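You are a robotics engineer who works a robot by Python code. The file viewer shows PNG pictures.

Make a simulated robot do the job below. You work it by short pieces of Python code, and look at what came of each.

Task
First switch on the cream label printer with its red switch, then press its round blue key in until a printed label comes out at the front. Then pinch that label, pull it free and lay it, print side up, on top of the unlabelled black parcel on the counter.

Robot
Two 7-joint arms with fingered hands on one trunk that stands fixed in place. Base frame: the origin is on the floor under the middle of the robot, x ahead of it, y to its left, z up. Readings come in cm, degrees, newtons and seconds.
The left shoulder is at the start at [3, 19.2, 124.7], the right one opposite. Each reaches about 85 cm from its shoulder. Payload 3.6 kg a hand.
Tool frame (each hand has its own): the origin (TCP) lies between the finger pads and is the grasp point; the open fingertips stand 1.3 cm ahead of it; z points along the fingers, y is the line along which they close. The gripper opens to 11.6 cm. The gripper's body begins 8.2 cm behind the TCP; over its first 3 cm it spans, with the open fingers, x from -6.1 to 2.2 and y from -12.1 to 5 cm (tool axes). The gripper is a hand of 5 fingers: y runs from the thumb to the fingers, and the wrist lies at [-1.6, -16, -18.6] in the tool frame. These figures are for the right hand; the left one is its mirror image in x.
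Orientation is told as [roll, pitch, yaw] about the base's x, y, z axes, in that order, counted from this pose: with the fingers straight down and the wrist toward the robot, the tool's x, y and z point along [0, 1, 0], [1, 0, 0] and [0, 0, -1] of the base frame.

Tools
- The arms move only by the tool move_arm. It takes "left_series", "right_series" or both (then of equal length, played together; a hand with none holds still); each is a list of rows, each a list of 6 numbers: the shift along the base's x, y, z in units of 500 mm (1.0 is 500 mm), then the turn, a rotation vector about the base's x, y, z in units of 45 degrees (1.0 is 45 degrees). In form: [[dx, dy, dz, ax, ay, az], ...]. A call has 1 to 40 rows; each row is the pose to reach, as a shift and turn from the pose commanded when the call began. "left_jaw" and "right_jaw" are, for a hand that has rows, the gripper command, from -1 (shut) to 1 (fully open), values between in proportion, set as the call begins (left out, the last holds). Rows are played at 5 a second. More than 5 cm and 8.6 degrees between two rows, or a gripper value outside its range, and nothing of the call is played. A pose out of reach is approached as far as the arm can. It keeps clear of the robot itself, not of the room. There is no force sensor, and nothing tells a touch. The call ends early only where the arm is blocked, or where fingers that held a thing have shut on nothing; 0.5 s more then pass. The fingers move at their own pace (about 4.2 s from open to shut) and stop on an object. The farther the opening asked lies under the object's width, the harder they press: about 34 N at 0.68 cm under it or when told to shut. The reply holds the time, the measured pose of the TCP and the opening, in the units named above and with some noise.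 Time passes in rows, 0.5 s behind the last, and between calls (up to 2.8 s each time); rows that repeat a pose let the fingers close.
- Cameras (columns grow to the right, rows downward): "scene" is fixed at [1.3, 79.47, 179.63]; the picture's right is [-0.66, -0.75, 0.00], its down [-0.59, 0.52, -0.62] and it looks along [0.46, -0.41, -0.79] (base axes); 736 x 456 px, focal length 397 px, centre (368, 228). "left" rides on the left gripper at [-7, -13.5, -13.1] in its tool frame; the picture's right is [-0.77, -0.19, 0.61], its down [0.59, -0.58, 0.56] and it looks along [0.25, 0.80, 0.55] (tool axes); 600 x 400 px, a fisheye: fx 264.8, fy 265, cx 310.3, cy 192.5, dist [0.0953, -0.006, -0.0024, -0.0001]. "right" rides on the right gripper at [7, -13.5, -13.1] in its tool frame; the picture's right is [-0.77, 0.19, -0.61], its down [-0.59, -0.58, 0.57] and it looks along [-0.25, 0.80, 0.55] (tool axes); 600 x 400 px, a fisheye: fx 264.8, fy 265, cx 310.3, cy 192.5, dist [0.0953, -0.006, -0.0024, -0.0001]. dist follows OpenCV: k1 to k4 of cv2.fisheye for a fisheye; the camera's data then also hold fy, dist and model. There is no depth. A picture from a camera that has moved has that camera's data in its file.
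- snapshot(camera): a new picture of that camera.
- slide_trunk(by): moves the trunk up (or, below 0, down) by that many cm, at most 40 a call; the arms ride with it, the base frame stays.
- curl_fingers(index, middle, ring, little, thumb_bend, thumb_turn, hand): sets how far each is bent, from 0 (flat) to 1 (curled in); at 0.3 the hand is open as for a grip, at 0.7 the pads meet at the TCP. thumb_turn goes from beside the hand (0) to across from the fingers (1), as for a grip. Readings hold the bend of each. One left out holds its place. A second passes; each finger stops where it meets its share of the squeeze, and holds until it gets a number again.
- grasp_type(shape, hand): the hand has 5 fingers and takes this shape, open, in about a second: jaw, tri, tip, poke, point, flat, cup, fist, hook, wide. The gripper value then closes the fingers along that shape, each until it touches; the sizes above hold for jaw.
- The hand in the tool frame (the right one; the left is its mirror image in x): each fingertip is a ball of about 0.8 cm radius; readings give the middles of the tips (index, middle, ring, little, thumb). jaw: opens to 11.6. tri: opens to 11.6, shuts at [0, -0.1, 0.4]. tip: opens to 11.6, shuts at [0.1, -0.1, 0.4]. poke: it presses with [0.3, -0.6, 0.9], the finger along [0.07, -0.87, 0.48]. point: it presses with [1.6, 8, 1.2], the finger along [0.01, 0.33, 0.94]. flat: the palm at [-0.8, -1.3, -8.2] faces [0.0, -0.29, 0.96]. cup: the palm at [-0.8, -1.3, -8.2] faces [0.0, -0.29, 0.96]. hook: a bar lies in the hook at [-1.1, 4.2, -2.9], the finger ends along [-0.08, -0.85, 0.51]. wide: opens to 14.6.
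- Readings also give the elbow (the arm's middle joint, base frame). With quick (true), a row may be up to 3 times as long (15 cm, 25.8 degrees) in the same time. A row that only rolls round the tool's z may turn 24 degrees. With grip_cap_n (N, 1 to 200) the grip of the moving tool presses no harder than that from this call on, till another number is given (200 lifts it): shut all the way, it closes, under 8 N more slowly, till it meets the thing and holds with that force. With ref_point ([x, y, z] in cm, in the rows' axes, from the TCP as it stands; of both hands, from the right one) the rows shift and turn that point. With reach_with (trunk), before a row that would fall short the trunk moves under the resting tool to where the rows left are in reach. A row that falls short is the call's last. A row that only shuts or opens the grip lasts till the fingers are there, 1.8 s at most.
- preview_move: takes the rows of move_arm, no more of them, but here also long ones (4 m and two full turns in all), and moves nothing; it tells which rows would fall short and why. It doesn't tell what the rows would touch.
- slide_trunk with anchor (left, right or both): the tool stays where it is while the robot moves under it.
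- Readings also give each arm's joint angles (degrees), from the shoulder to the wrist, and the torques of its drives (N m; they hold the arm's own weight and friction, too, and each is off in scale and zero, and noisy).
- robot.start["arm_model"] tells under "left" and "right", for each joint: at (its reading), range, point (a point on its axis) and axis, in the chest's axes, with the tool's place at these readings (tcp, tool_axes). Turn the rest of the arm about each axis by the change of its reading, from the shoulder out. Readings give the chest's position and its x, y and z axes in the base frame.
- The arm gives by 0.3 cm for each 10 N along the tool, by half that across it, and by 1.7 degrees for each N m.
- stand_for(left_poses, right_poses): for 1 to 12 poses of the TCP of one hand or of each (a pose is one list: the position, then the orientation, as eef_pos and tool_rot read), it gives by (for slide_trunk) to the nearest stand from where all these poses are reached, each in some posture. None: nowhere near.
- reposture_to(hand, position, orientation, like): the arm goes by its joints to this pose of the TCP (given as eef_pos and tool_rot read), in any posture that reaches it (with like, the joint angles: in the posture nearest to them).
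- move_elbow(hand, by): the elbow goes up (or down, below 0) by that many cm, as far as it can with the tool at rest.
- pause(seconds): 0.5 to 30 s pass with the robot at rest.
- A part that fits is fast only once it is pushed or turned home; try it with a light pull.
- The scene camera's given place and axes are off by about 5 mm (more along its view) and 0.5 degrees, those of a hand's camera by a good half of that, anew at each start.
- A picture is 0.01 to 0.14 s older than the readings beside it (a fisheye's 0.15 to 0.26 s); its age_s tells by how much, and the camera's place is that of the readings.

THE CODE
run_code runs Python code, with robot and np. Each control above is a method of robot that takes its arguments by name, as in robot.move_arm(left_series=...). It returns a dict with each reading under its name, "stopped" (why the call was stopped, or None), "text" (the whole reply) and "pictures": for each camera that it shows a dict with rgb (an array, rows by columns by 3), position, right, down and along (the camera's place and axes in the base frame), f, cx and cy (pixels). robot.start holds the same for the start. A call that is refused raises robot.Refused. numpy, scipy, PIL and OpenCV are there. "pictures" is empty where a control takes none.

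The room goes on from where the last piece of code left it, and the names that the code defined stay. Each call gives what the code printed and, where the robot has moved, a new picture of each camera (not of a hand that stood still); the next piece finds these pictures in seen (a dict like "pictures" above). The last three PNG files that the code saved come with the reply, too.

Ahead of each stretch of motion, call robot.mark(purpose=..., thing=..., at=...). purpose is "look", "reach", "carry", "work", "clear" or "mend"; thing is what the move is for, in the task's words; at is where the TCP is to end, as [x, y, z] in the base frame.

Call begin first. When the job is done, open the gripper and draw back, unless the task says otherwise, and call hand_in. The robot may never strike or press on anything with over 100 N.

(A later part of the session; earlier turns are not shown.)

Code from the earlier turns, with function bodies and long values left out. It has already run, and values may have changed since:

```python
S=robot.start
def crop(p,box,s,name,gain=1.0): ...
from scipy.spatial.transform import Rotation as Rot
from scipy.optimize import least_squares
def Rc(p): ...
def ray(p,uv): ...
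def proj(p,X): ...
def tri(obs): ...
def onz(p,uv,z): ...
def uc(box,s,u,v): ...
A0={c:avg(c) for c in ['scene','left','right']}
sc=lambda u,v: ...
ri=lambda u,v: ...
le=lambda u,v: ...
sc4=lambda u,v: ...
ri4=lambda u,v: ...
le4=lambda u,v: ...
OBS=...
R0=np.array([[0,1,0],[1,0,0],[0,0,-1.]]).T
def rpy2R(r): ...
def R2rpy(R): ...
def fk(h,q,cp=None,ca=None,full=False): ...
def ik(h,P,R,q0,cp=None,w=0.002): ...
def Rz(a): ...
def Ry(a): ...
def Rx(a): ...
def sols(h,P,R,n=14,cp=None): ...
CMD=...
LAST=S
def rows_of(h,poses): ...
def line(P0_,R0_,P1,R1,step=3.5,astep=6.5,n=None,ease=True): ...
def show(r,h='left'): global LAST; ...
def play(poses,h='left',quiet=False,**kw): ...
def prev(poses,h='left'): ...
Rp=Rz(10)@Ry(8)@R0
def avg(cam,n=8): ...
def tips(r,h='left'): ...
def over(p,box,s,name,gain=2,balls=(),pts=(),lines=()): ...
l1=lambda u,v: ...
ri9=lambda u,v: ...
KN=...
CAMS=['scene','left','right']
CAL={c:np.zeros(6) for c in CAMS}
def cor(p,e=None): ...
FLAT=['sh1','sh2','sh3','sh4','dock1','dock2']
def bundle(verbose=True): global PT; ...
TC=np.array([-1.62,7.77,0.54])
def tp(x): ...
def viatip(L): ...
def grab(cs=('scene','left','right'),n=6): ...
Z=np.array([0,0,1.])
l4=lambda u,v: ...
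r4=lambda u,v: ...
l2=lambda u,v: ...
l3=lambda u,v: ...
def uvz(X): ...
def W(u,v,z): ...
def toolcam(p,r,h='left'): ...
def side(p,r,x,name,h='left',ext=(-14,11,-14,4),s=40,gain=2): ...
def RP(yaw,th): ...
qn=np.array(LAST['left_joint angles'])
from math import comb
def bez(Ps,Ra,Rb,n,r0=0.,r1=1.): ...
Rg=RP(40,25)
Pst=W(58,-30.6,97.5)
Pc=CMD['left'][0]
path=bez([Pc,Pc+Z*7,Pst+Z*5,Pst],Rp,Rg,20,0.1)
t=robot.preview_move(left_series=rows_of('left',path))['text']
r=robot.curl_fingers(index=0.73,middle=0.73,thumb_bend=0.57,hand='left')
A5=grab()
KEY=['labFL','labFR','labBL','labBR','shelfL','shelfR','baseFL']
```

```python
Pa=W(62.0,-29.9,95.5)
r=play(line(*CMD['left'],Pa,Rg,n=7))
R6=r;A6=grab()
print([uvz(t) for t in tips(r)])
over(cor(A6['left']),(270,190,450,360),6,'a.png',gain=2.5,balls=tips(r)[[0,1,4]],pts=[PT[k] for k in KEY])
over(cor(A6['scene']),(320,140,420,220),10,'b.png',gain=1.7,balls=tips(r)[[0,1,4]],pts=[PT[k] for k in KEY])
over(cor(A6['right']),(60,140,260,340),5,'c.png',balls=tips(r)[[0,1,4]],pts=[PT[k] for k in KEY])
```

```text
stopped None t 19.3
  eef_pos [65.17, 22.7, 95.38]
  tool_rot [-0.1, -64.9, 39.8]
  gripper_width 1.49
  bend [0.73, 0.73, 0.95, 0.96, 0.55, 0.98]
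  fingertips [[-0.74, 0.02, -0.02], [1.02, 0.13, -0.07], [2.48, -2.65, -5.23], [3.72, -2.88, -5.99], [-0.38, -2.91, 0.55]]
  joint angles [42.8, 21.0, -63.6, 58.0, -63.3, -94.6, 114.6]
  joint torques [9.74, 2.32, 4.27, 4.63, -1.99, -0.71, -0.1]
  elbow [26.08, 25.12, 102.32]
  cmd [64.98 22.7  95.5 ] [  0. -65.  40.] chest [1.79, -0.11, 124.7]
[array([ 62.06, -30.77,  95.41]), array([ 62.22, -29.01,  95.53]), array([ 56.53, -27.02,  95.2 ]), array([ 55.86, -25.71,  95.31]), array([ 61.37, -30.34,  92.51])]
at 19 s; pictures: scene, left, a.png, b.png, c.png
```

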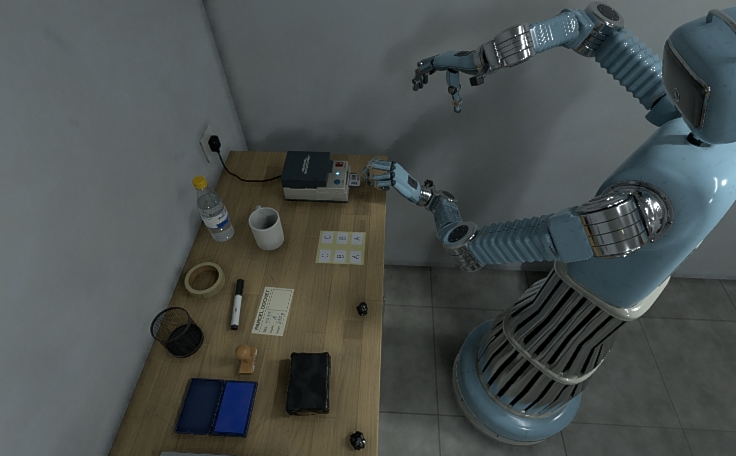

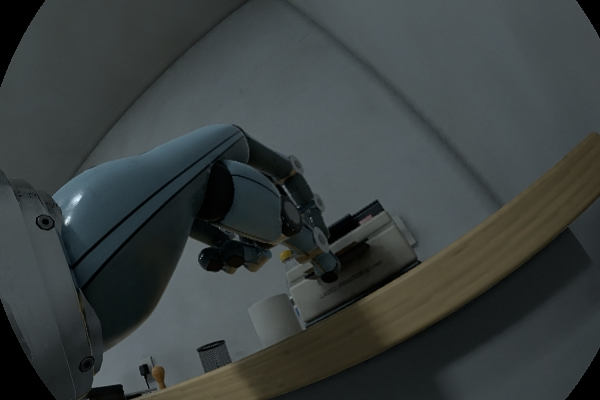

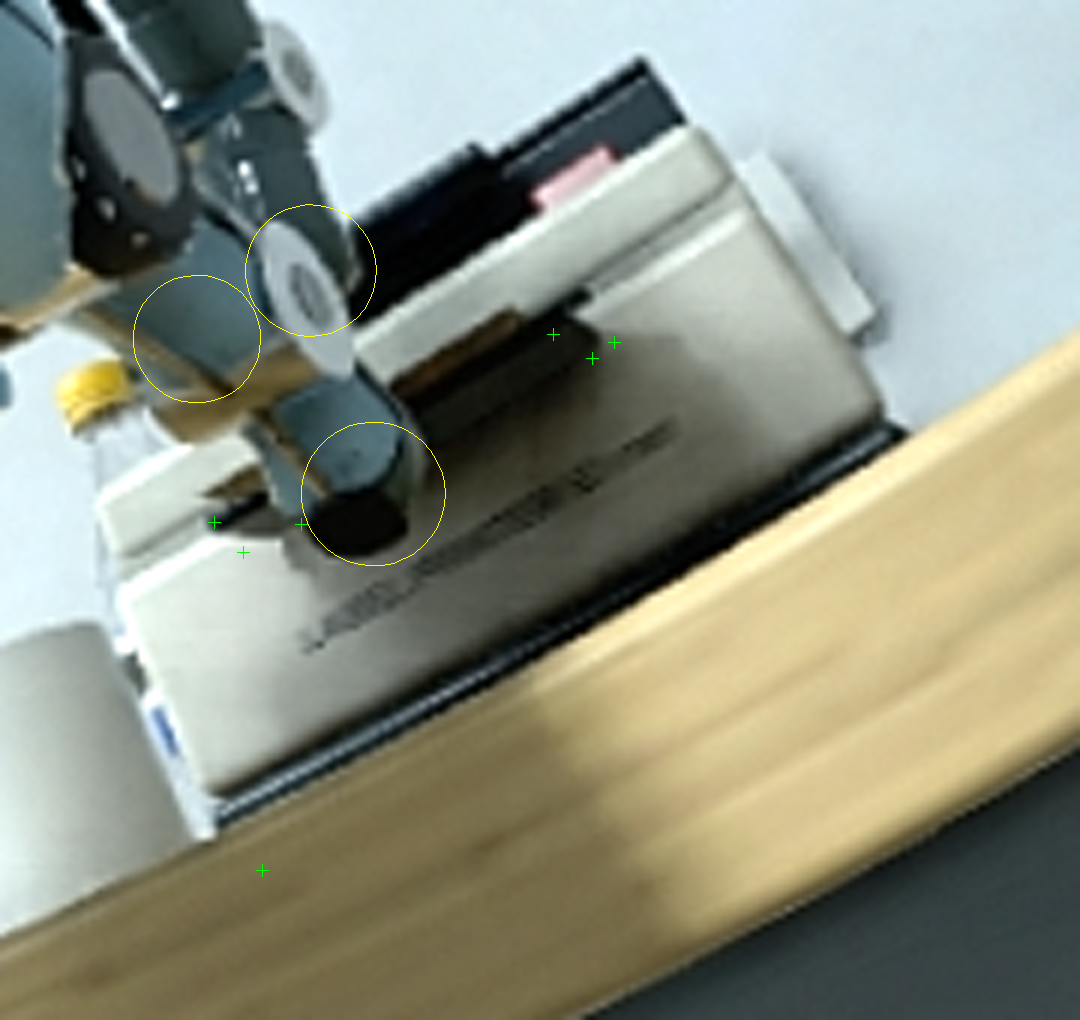

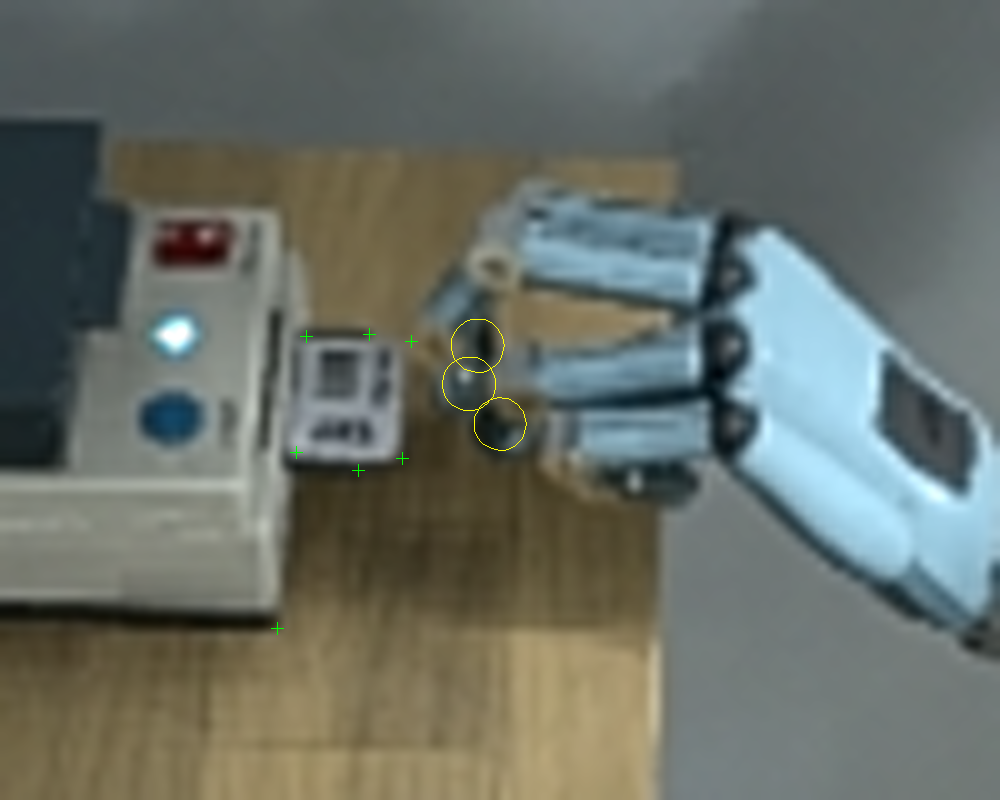

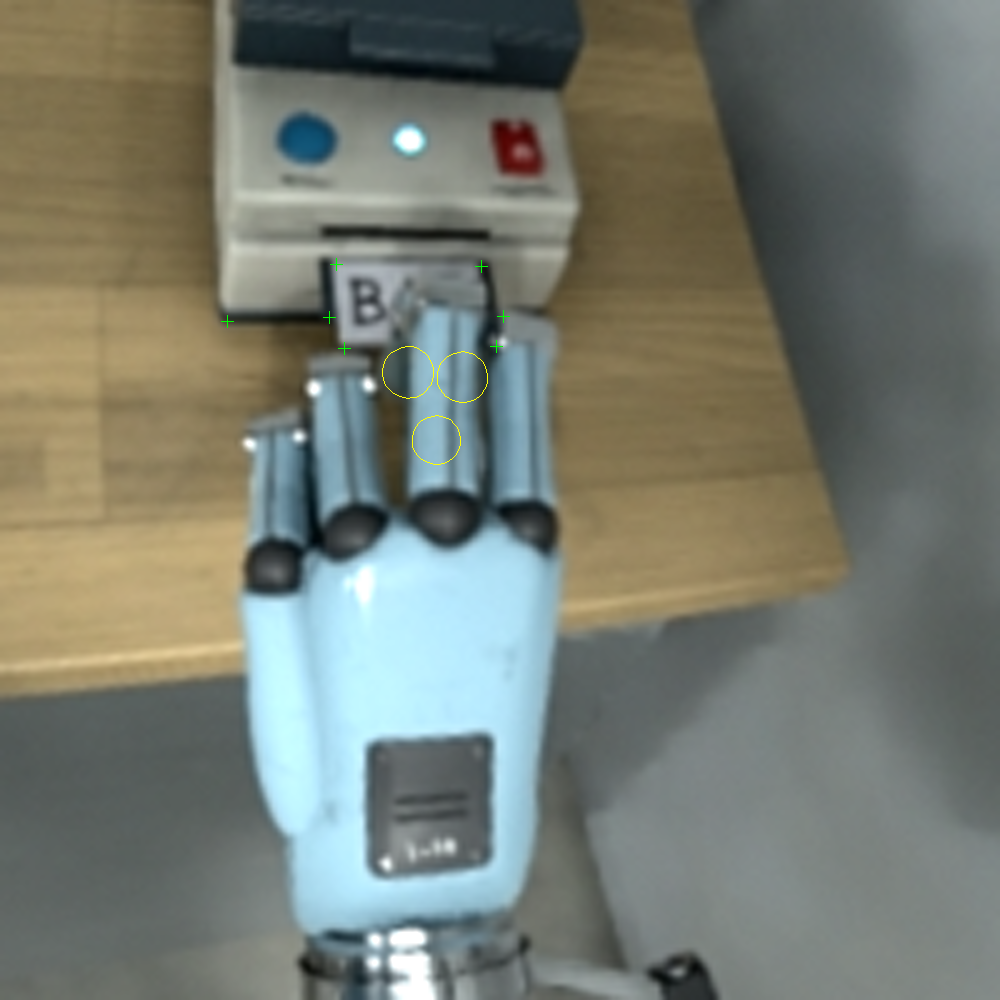

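```python
def cropg(p,box,s,name,g=.55,gain=1.3):
    q=dict(p);q['rgb']=255*np.clip(gain*p['rgb']/255.,0,1)**g;crop(q,box,s,name)
cropg(A6['left'],(290,210,390,295),12,'a.png')
cropg(A5['left'],(320,240,420,325),12,'b.png')
cropg(A6['scene'],(335,160,385,200),20,'c.png',g=.8)
```

```text
at 19 s; pictures: a.png, b.png, c.png
```

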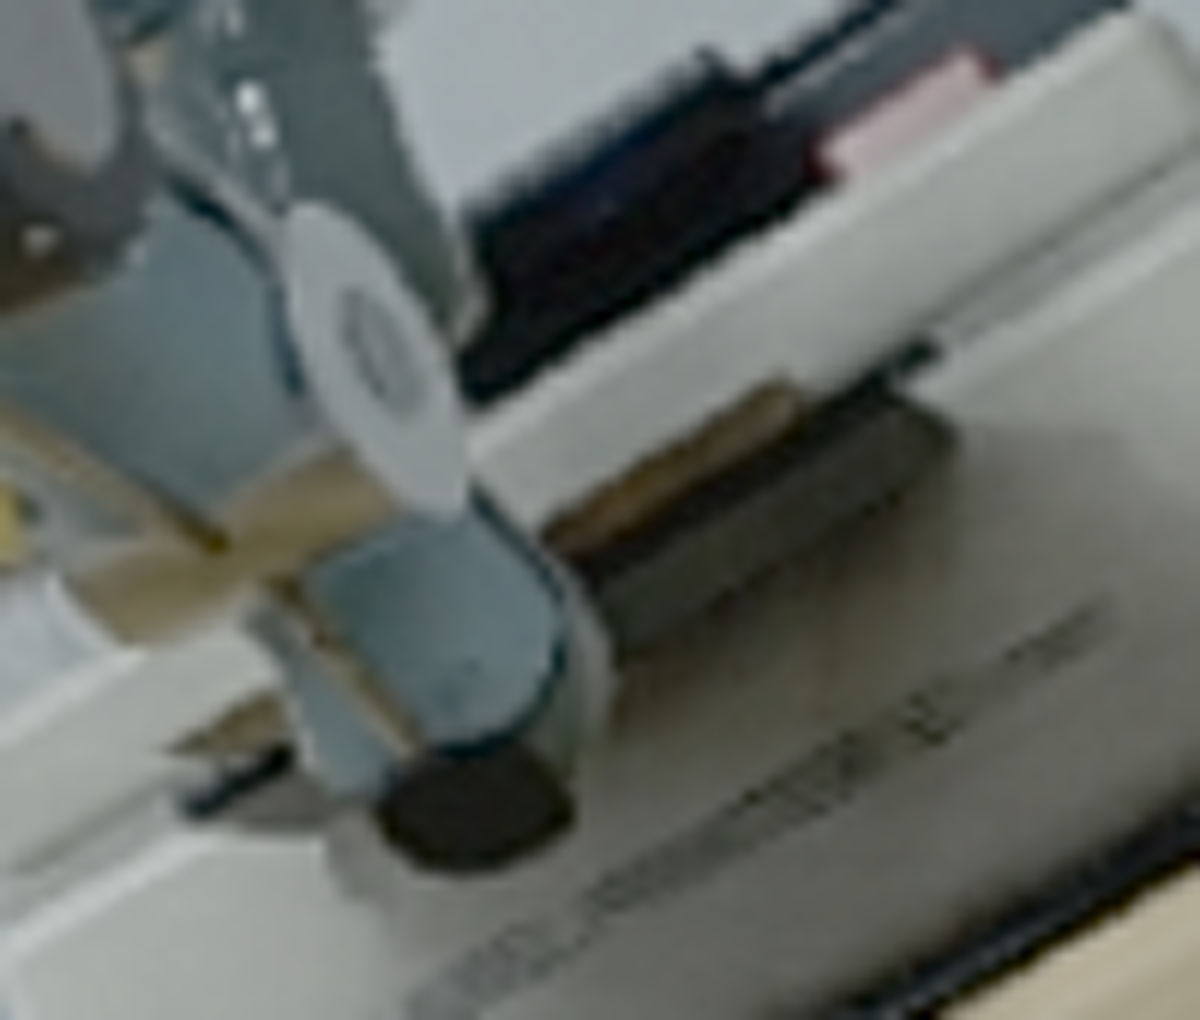

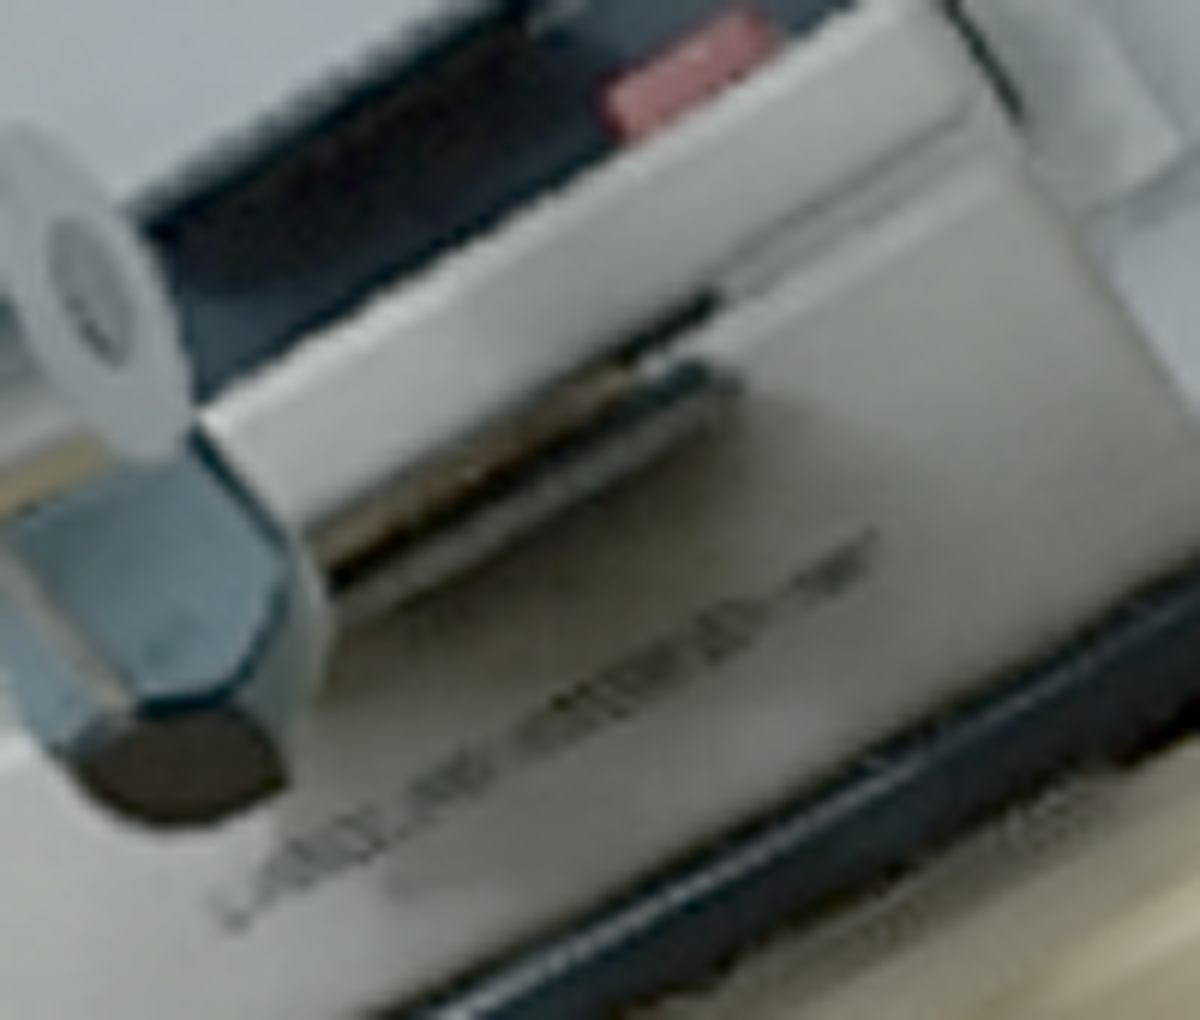

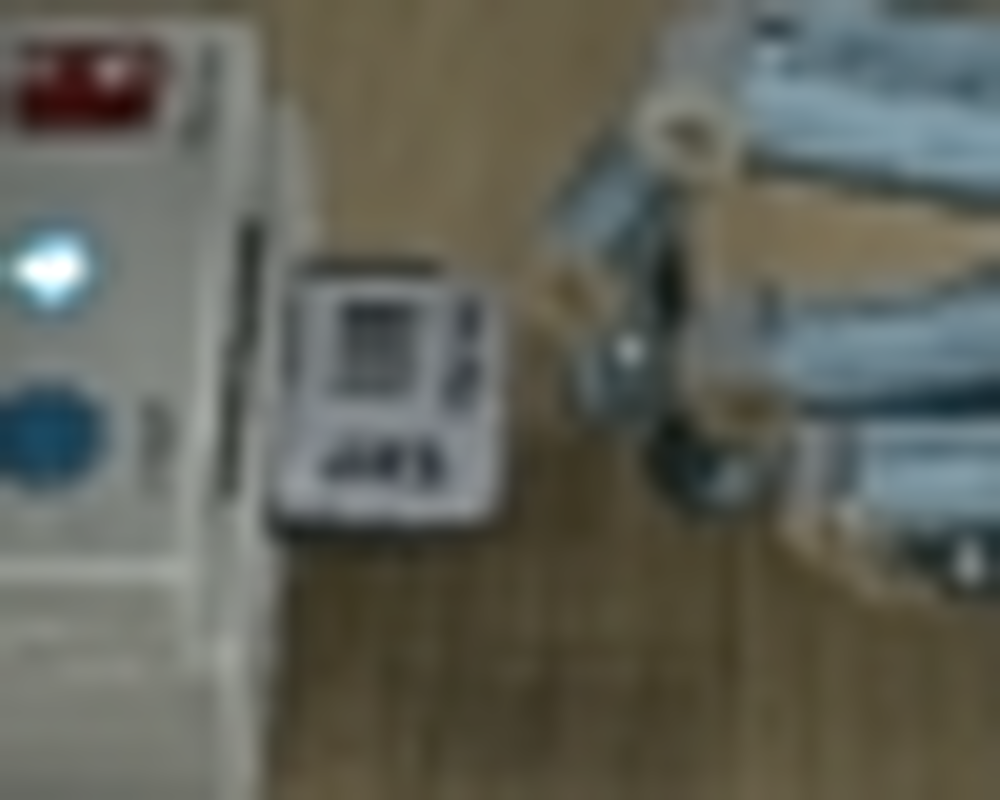

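```python
l6=lambda u,v:(A6['left'],uc((290,210),12,u,v))
l5=lambda u,v:(A5['left'],uc((320,240),12,u,v))
s6=lambda u,v:(A6['scene'],uc((335,160),20,u,v))
OBS['labFL']+=[l6(155,752),s6(500,522)];OBS['labFR']+=[l6(783,376),l5(617,364),s6(515,278)]
OBS['labBL']+=[s6(275,517)];OBS['labBR']+=[s6(298,278)]
OBS['slotR']+=[l6(936,345),l5(719,296)]
OBS['shelfL']=[sc(767,453),ri(316,866),le(786,461),l6(175,800),l2(713,1013),l3(675,587)]
OBS['shelfR']+=[l6(884,377),l5(700,360)]
OBS['lidFR']+=[(A6['left'],uc((270,190),6,641,57)),(A5['left'],uc((270,190),6,698,205))]
KN.append((A6['scene'],uc((335,160),20,700,462),tips(R6)[4]))
def bundle():
    global PT
    names=list(OBS);views={}
    for n in names:
        for p,uv in OBS[n]:
            if p['cam']!='scene': views.setdefault(id(p),(len(views),p))
    nv=len(views);o=19+6*nv
    x0=np.r_[np.zeros(18),90,np.zeros(6*nv),np.concatenate([tri(OBS[n])[0] for n in names])]
    def f(x):
        E={c:x[6*i:6*i+6] for i,c in enumerate(CAMS)};cache={}
        def cc(p):
            if id(p) not in cache:
                e=E[p['cam']].copy()
                if id(p) in views: j=views[id(p)][0];e=e+x[19+6*j:25+6*j]
                cache[id(p)]=cor(p,e)
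            return cache[id(p)]
        res=[E['scene']/[.4,.4,.8,.4,.4,.4],E['left']/.25,E['right']/.25,x[19:o]/np.tile([.04]*3+[.1]*3,nv)]
        for i,n in enumerate(names):
            X=x[o+3*i:o+3+3*i]
            for p,uv in OBS[n]: res.append((proj(cc(p),X)-uv)/.45)
            if n in FLAT: res.append([(X[2]-x[18])/.05])
        for p,uv,X in KN: res.append((proj(cor(p,E[p['cam']]),X)-uv)/1.0)
        return np.concatenate(res)
    s=least_squares(f,x0,loss='soft_l1',max_nfev=40)
    for i,c in enumerate(CAMS): CAL[c]=s.x[6*i:6*i+6]
    PT={n:s.x[o+3*i:o+3+3*i] for i,n in enumerate(names)}
    print(CAL,'z',s.x[18],'rms',np.sqrt(np.mean(s.fun**2)),s.fun[-2*len(KN):])
bundle()
for n in PT: print(n,uvz(PT[n]),np.concatenate([proj(cor(p),PT[n])-uv for p,uv in OBS[n]]).round(1))
```

```text
{'scene': array([ 0.24,  0.03, -0.36, -0.09,  0.09,  0.54]), 'left': array([ 0.11,  0.3 ,  0.16, -0.05,  0.17, -0.02]), 'right': array([ 0.05, -0.02,  0.04,  0.04, -0.06, -0.  ])} z 89.71377021939426 rms 0.5156141239172027 [ 0.52 -0.04  0.08  0.22  0.07 -0.74 -0.22  0.13 -0.34 -0.19  0.24  0.49 -0.94  0.01]
blue [ 70.55 -26.51  96.52] [-0.   0.2  0.2 -0.3  0.1 -0.3 -0.1  1. ]
led [ 70.69 -30.    96.48] [ 0.1 -0.1  0.2 -0.4  0.1 -0.3 -0.   0.9  0.4 -0.3]
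O [ 69.8  -33.79  96.82] [ 0.1  0.   0.  -0.4  0.2 -0.1  0.   0.9]
I [ 71.19 -33.81  97.07] [ 0.1 -0.2  0.1 -0.6 -0.2  0.1  0.3  1.1]
shelfL [ 65.16 -26.99  94.15] [-0.1  0.2 -0.1 -0.8  1.3 -0.5  0.8  0.3  0.3  0.3  0.1 -0.6]
shelfR [ 65.17 -32.88  94.03] [ 0.1  0.  -0.2  0.1 -0.3 -0.5 -0.1  1.4  1.1  0.5 -1.2  0. ]
lidBL [ 86.17 -24.16  99.34] [-0.1 -0.5 -0.2 -0.1  0.1 -0. ]
lidBR [ 86.36 -35.99  99.39] [ 0.1 -0.   0.1 -0.5  0.3  0.2]
lidFR [ 73.47 -35.83  99.47] [-0.2  0.3  0.2  0.1 -0.4 -0.1  0.4  0.4 -0.9  0.2]
baseFL [ 67.56 -24.13  90.12] [-0.1  0.2  0.1 -0.1  0.5 -0.3 -0.4  0.9]
sh1 [ 74.4  -13.4   89.71] [ 0.5 -0.  -1.3 -0.3  0.4 -0.1 -0.2  0. ]
sh2 [ 61.45 -13.55  89.72] [-0.2 -0.  -0.  -0.1  0.2 -0.1]
sh3 [61.4  -2.48 89.71] [ 0.1 -0.1  0.2 -0.1]
sh4 [74.47 -2.41 89.71] [-0.  -0.1  0.2 -0. ]
cBR [109.79 -46.71  89.26] [-0.1 -0.1 -0.2 -0.3  0.5 -0.2]
dock1 [87.17 18.17 89.72] [-0.1 -0.1  0.4  0.1]
dock2 [79.57 18.5  89.72] [-0.1 -0.1  0.4  0.1]
ball [61.01 11.05 90.6 ] [ 0.2  0.3  0.2 -0.4]
pad [97.76 29.56 90.44] [ 0.1  0.2  0.2 -0.4]
pad2 [83.04 29.53 90.1 ] [ 0.1  0.1  0.3 -0.3]
knob [85.94 25.06 96.02] [-0.  -0.   0.3 -0. ]
pen [91.39 17.23 90.48] [-0.1 -0.2  0.4  0.2]
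slotL [ 68.12 -27.08  94.68] [-0.1 -0.1  0.1  0.2 -0.3  1.3 -0.1 -0.5  0.5 -0.8]
slotR [ 68.06 -32.96  94.75] [ 0.  -0.3 -0.2 -0.4  0.3  0.6 -0.3 -0.3  0.6 -0.8  0.2  1.  -1.1  0.5]
shelfBL [ 67.41 -27.03  94.15] [-0.2  1.3 -0.2 -0.2 -0.4 -0.1 -0.1 -0.5  0.6 -0.7]
shelfBR [ 67.38 -32.93  94.08] [ 0.2  0.7 -0.1 -0.2  0.4 -0.2 -0.6 -0.3  0.5 -0.4]
deckBL [ 73.41 -24.17  96.67] [-0.   0.9  0.  -0.5  0.2 -0.3  0.   0.4]
deckBR [ 73.31 -35.88  96.72] [-0.2  0.6 -0.2  0.2  0.2 -0.1]
labFL [ 63.98 -27.41  94.19] [-0.3 -0.7  0.2  0.2  0.4  0.8 -0.2 -0.2]
labFR [ 63.94 -32.46  94.12] [-0.4 -0.4 -0.2  0.   0.9  0.1 -1.2  0.5  0.2  0.3]
labBL [ 67.31 -27.47  94.07] [-0.5 -0.2  0.4  0.3  0.  -0.2]
labBR [ 67.35 -32.55  94.01] [-0.6 -0.3  0.4  0.7  0.  -0. ]
at 19 s; pictures: none, as the robot has not moved
```

```python
Pb=W(64.82,-29.95,95.18)
robot.mark(purpose='reach',thing='printed label',at=Pb.tolist())
L=[W(62.25,-29.9,95.5),W(62.85,-29.9,95.48),W(63.55,-29.92,95.45),W(64.2,-29.94,95.38),W(64.65,-29.95,95.27),Pb]
r=play([(p,Rg) for p in L],grip_cap_n=8)
R7=r;A7=grab()
print([uvz(t) for t in tips(r)])
def views3(A,r,bl=(270,190,430,330),bs=(325,150,395,210),br=(90,150,190,250),pts=None):
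    pts=[PT[k] for k in KEY[:6]] if pts is None else pts
    q=cor(A['left']);q['rgb']=255*np.clip(1.3*q['rgb']/255.,0,1)**.6
    over(q,bl,7,'a.png',gain=1,balls=tips(r)[[0,1,4]],pts=pts)
    over(cor(A['scene']),bs,14,'b.png',gain=1.7,balls=tips(r)[[0,1,4]],pts=pts)
    if 'right' in A: over(cor(A['right']),br,9,'c.png',balls=tips(r)[[0,1,4]],pts=pts)
views3(A7,r)
```

```text
stopped None t 21.0
  eef_pos [66.97, 24.63, 95.13]
  tool_rot [-0.1, -64.9, 39.8]
  gripper_width 1.49
  bend [0.73, 0.73, 0.95, 0.96, 0.56, 0.98]
  fingertips [[-0.74, 0.02, -0.02], [1.02, 0.13, -0.07], [2.48, -2.65, -5.23], [3.72, -2.88, -5.99], [-0.38, -2.91, 0.55]]
  joint angles [44.6, 20.4, -62.7, 51.1, -62.7, -90.7, 118.8]
  joint torques [10.45, 2.48, 3.82, 4.13, -1.93, -0.8, -0.11]
  elbow [27.1, 24.51, 102.99]
  cmd [67.01 24.66 95.18] [  0. -65.  40.] chest [1.79, -0.11, 124.7]
[array([ 64.69, -30.67,  95.16]), array([ 64.86, -28.92,  95.28]), array([ 59.16, -26.93,  94.95]), array([ 58.5 , -25.62,  95.06]), array([ 64.  , -30.25,  92.26])]
at 21 s; pictures: scene, left, a.png, b.png, c.png
```

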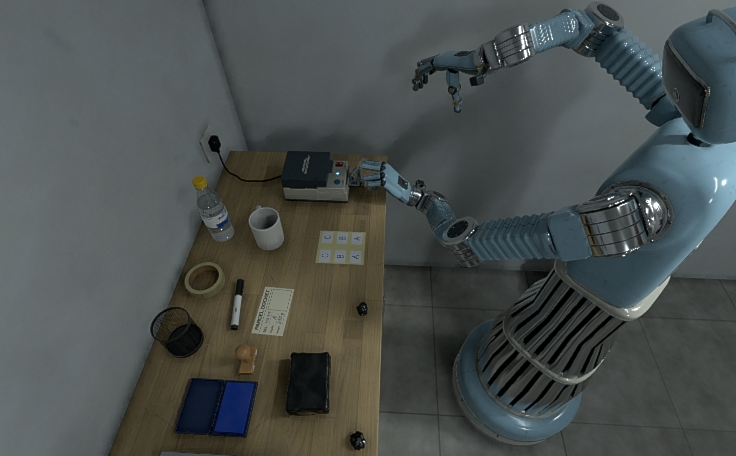

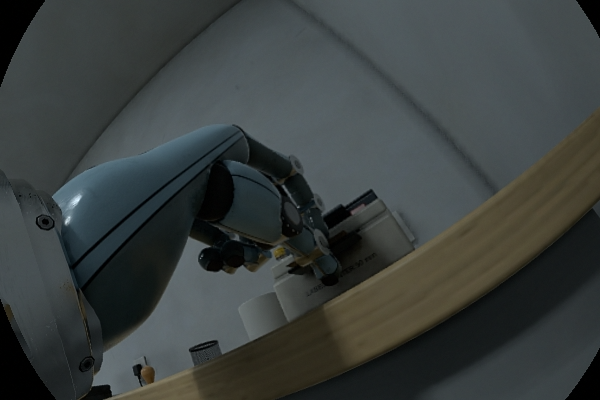

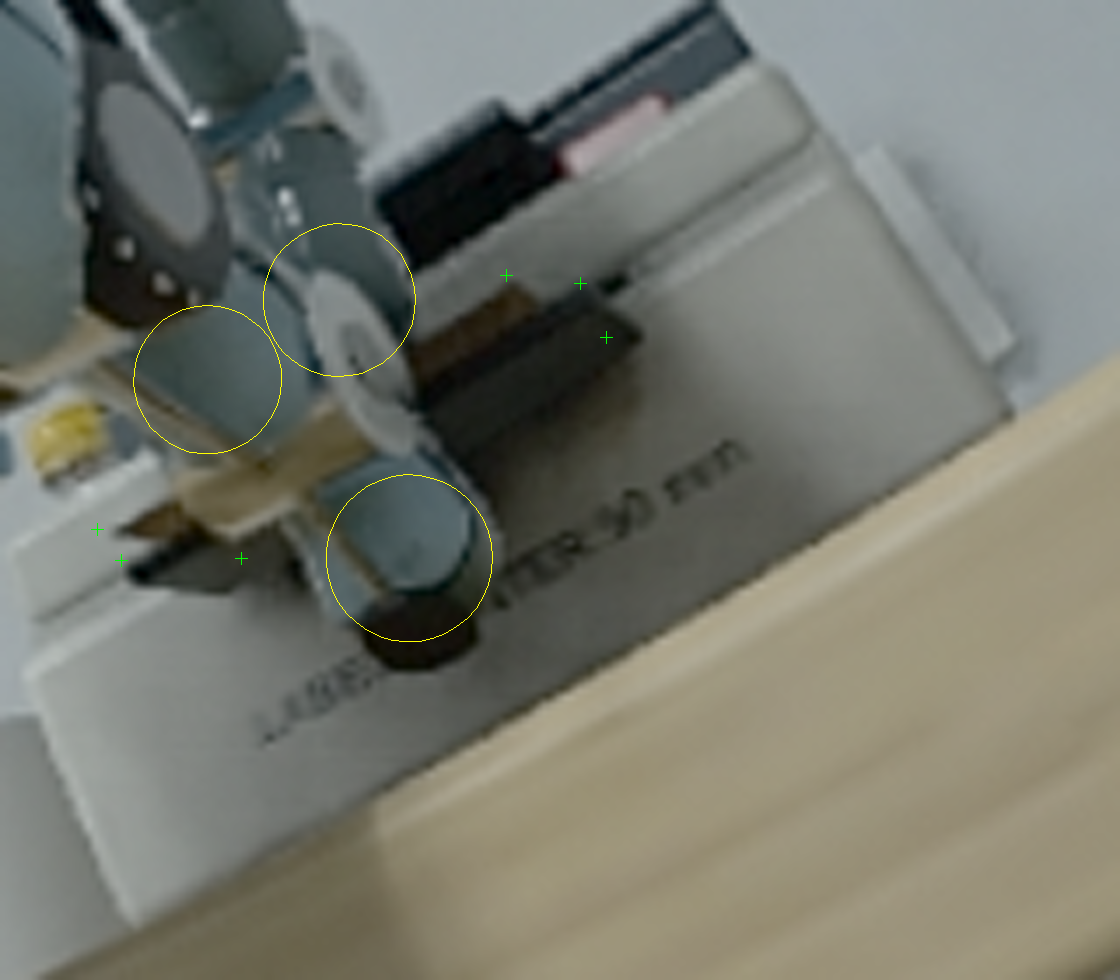

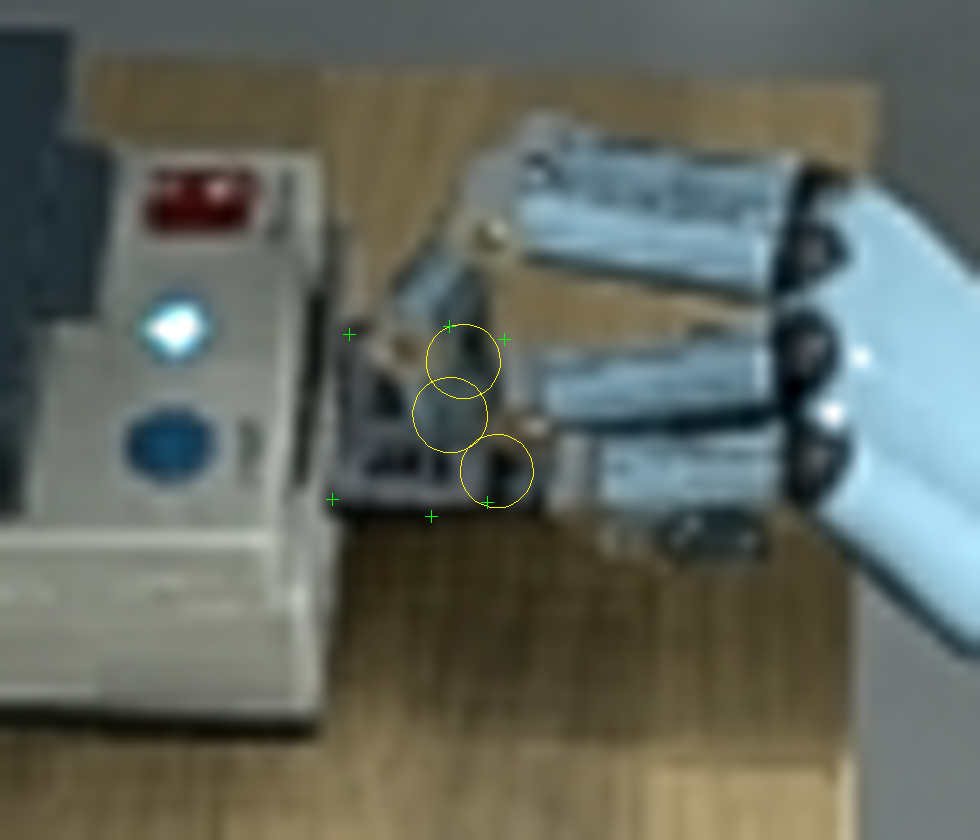

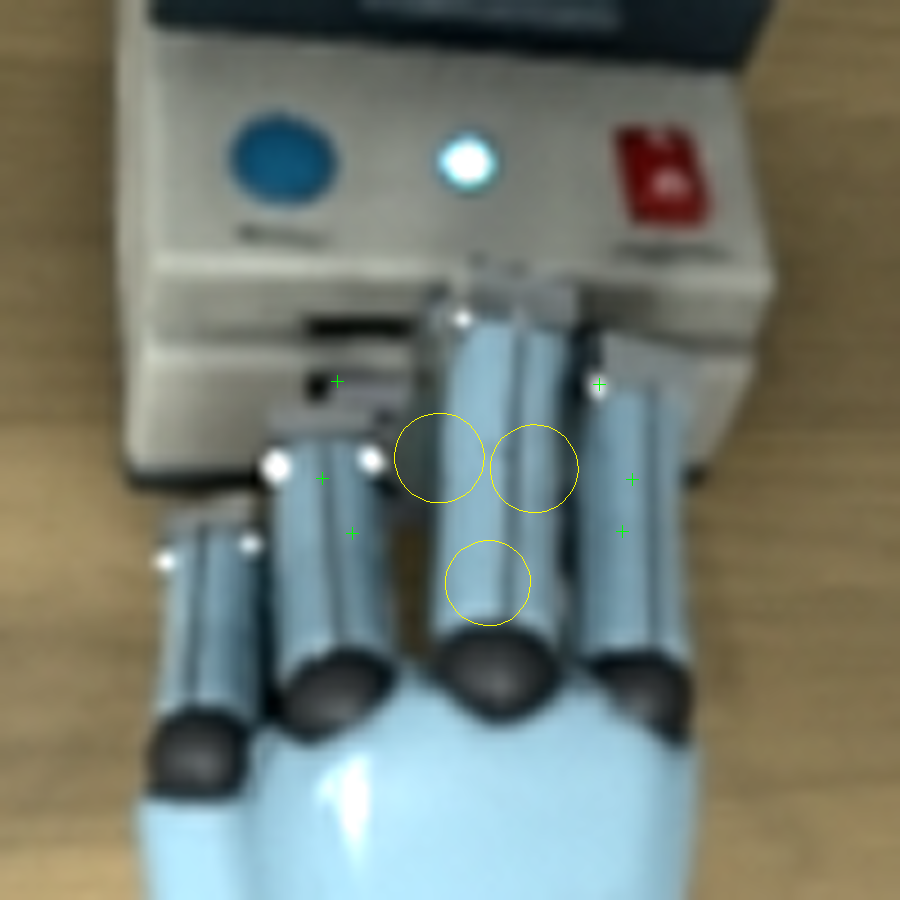

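```python
r=robot.curl_fingers(index=0.738,middle=0.743,thumb_bend=0.69,thumb_turn=1.0,hand='left');show(r)
R8=r;A8=grab()
print([uvz(t) for t in tips(r)])
views3(A8,r)
```

```text
stopped None t 22.2
  eef_pos [66.96, 24.61, 95.14]
  tool_rot [-0.2, -64.8, 39.8]
  gripper_width 0.64
  bend [0.73, 0.74, 0.95, 0.96, 0.61, 1.0]
  fingertips [[-0.74, 0.02, -0.02], [1.16, -0.11, -0.12], [2.48, -2.65, -5.23], [3.72, -2.88, -5.99], [0.09, -1.87, 0.54]]
  joint angles [44.6, 20.4, -62.7, 51.2, -62.7, -90.7, 118.8]
  joint torques [10.35, 2.29, 4.14, 4.11, -1.82, -0.77, -0.11]
  elbow [27.1, 24.51, 102.99]
  cmd [67.01 24.66 95.18] [  0. -65.  40.] chest [1.79, -0.11, 124.71]
[array([ 64.67, -30.68,  95.17]), array([ 64.7 , -28.78,  95.09]), array([ 59.15, -26.93,  94.97]), array([ 58.48, -25.62,  95.08]), array([ 64.45, -29.83,  93.22])]
at 22 s; pictures: scene, left, a.png, b.png, c.png
```

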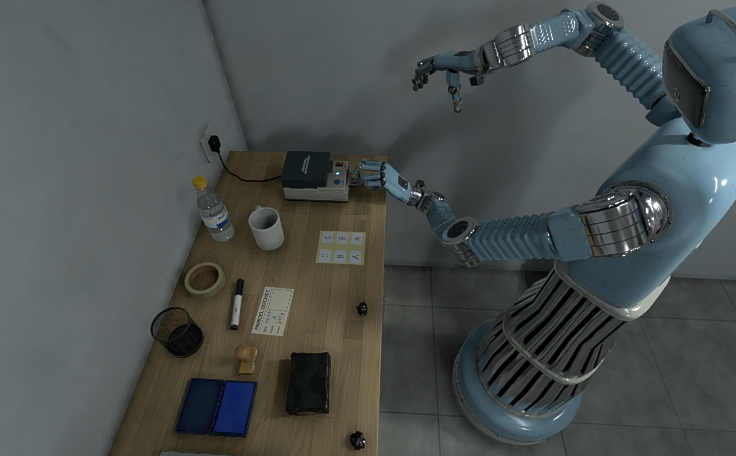

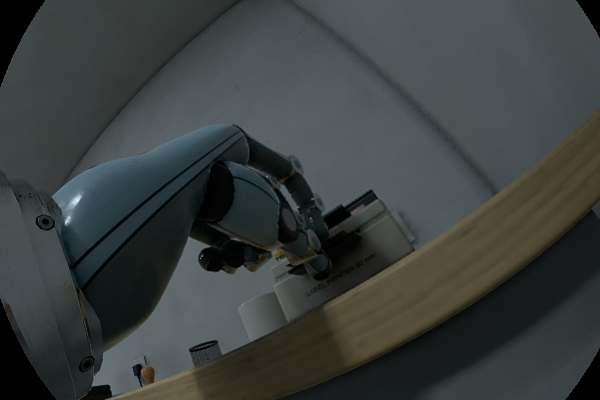

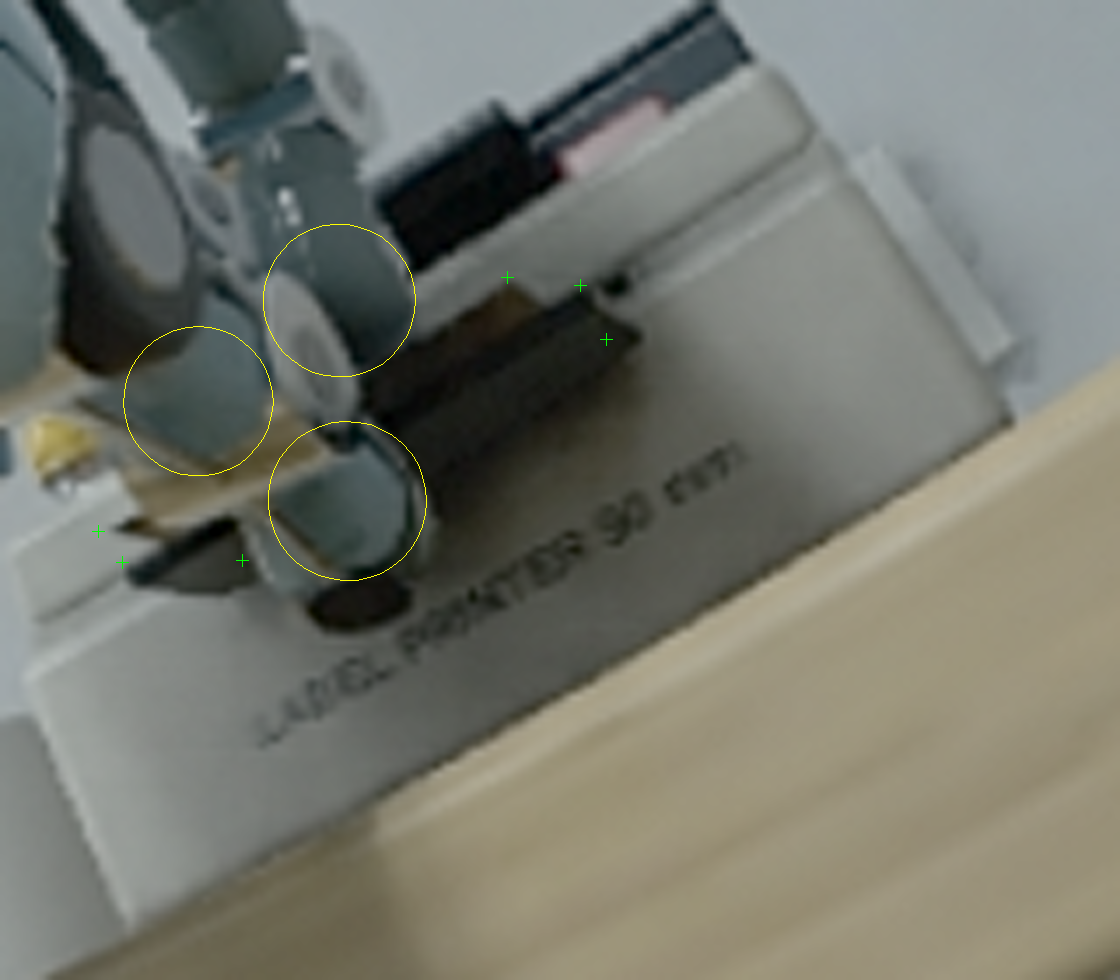

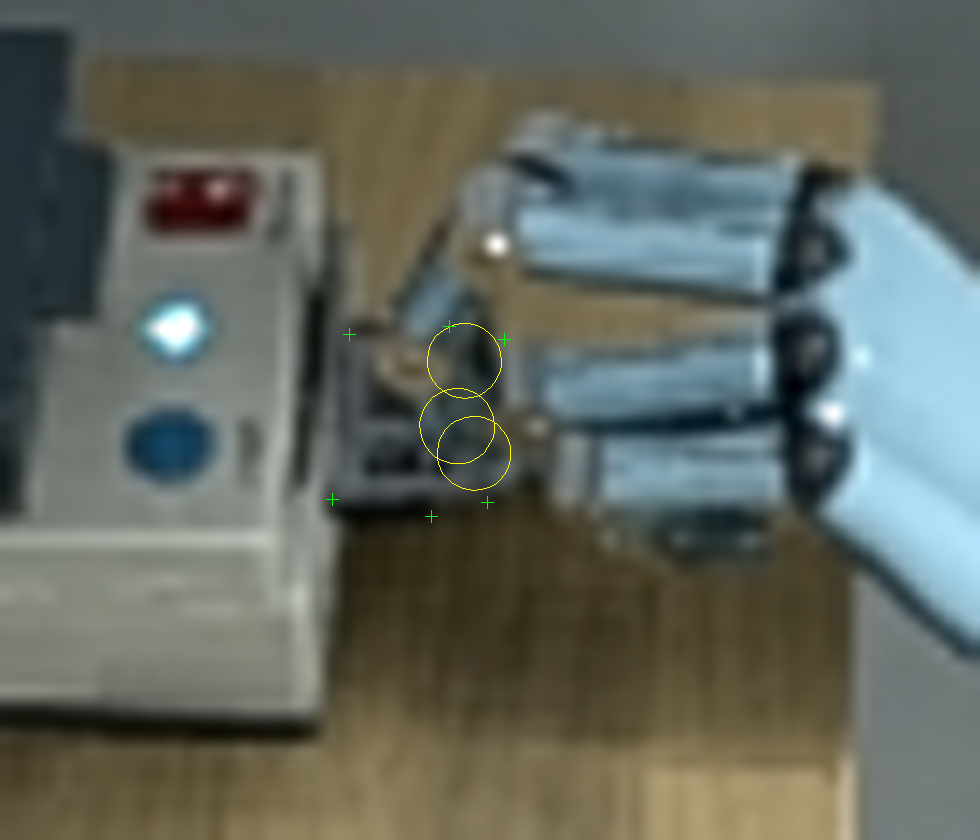

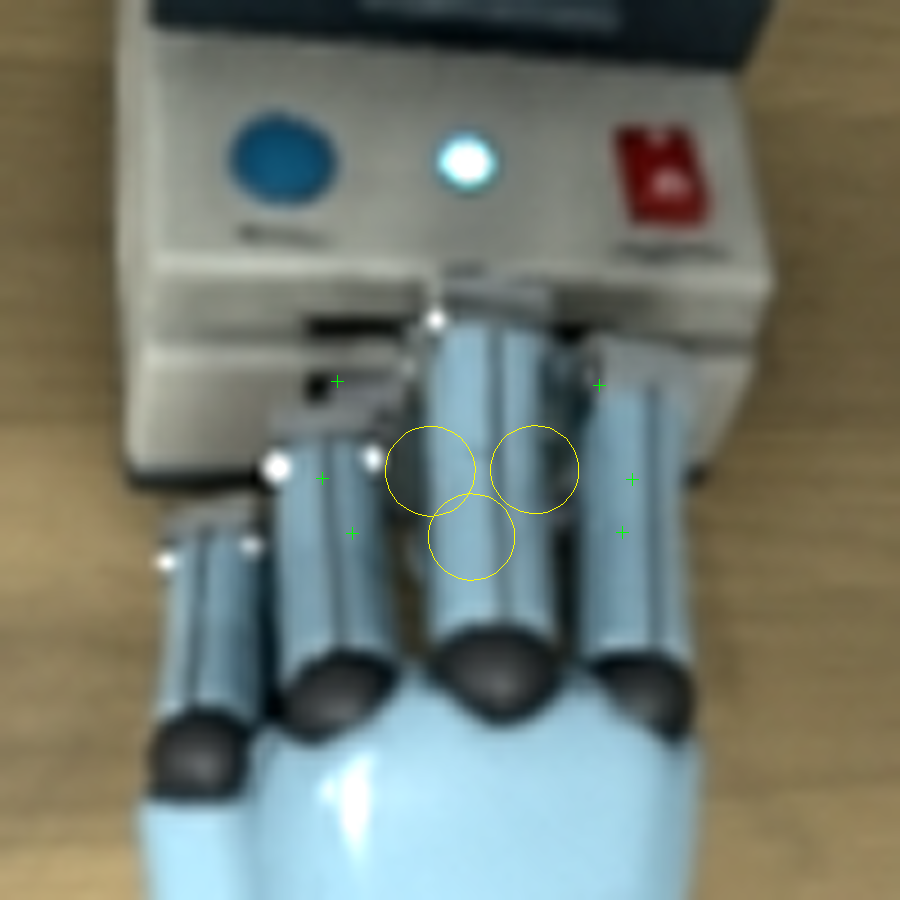

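```python
r=robot.pause(seconds=1.0);show(r)
R9=r;A9=grab()
print([uvz(t) for t in tips(r)])
views3(A9,r)
```

```text
stopped None t 23.2
  eef_pos [67.0, 24.62, 95.11]
  tool_rot [-0.2, -64.8, 39.8]
  gripper_width 0.7
  bend [0.73, 0.74, 0.95, 0.96, 0.61, 1.0]
  fingertips [[-0.74, 0.02, -0.02], [1.11, -0.19, -0.22], [2.48, -2.65, -5.23], [3.72, -2.88, -5.99], [0.09, -1.87, 0.54]]
  joint angles [44.6, 20.3, -62.7, 51.0, -62.7, -90.6, 118.9]
  joint torques [10.17, 2.37, 3.79, 3.93, -1.88, -0.7, -0.05]
  elbow [26.9, 24.58, 103.04]
  cmd [67.01 24.66 95.18] [  0. -65.  40.] chest [1.79, -0.11, 124.7]
[array([ 64.71, -30.7 ,  95.14]), array([ 64.61, -28.84,  95.03]), array([ 59.18, -26.95,  94.94]), array([ 58.52, -25.64,  95.05]), array([ 64.49, -29.85,  93.19])]
at 23 s; pictures: scene, a.png, b.png, c.png
```

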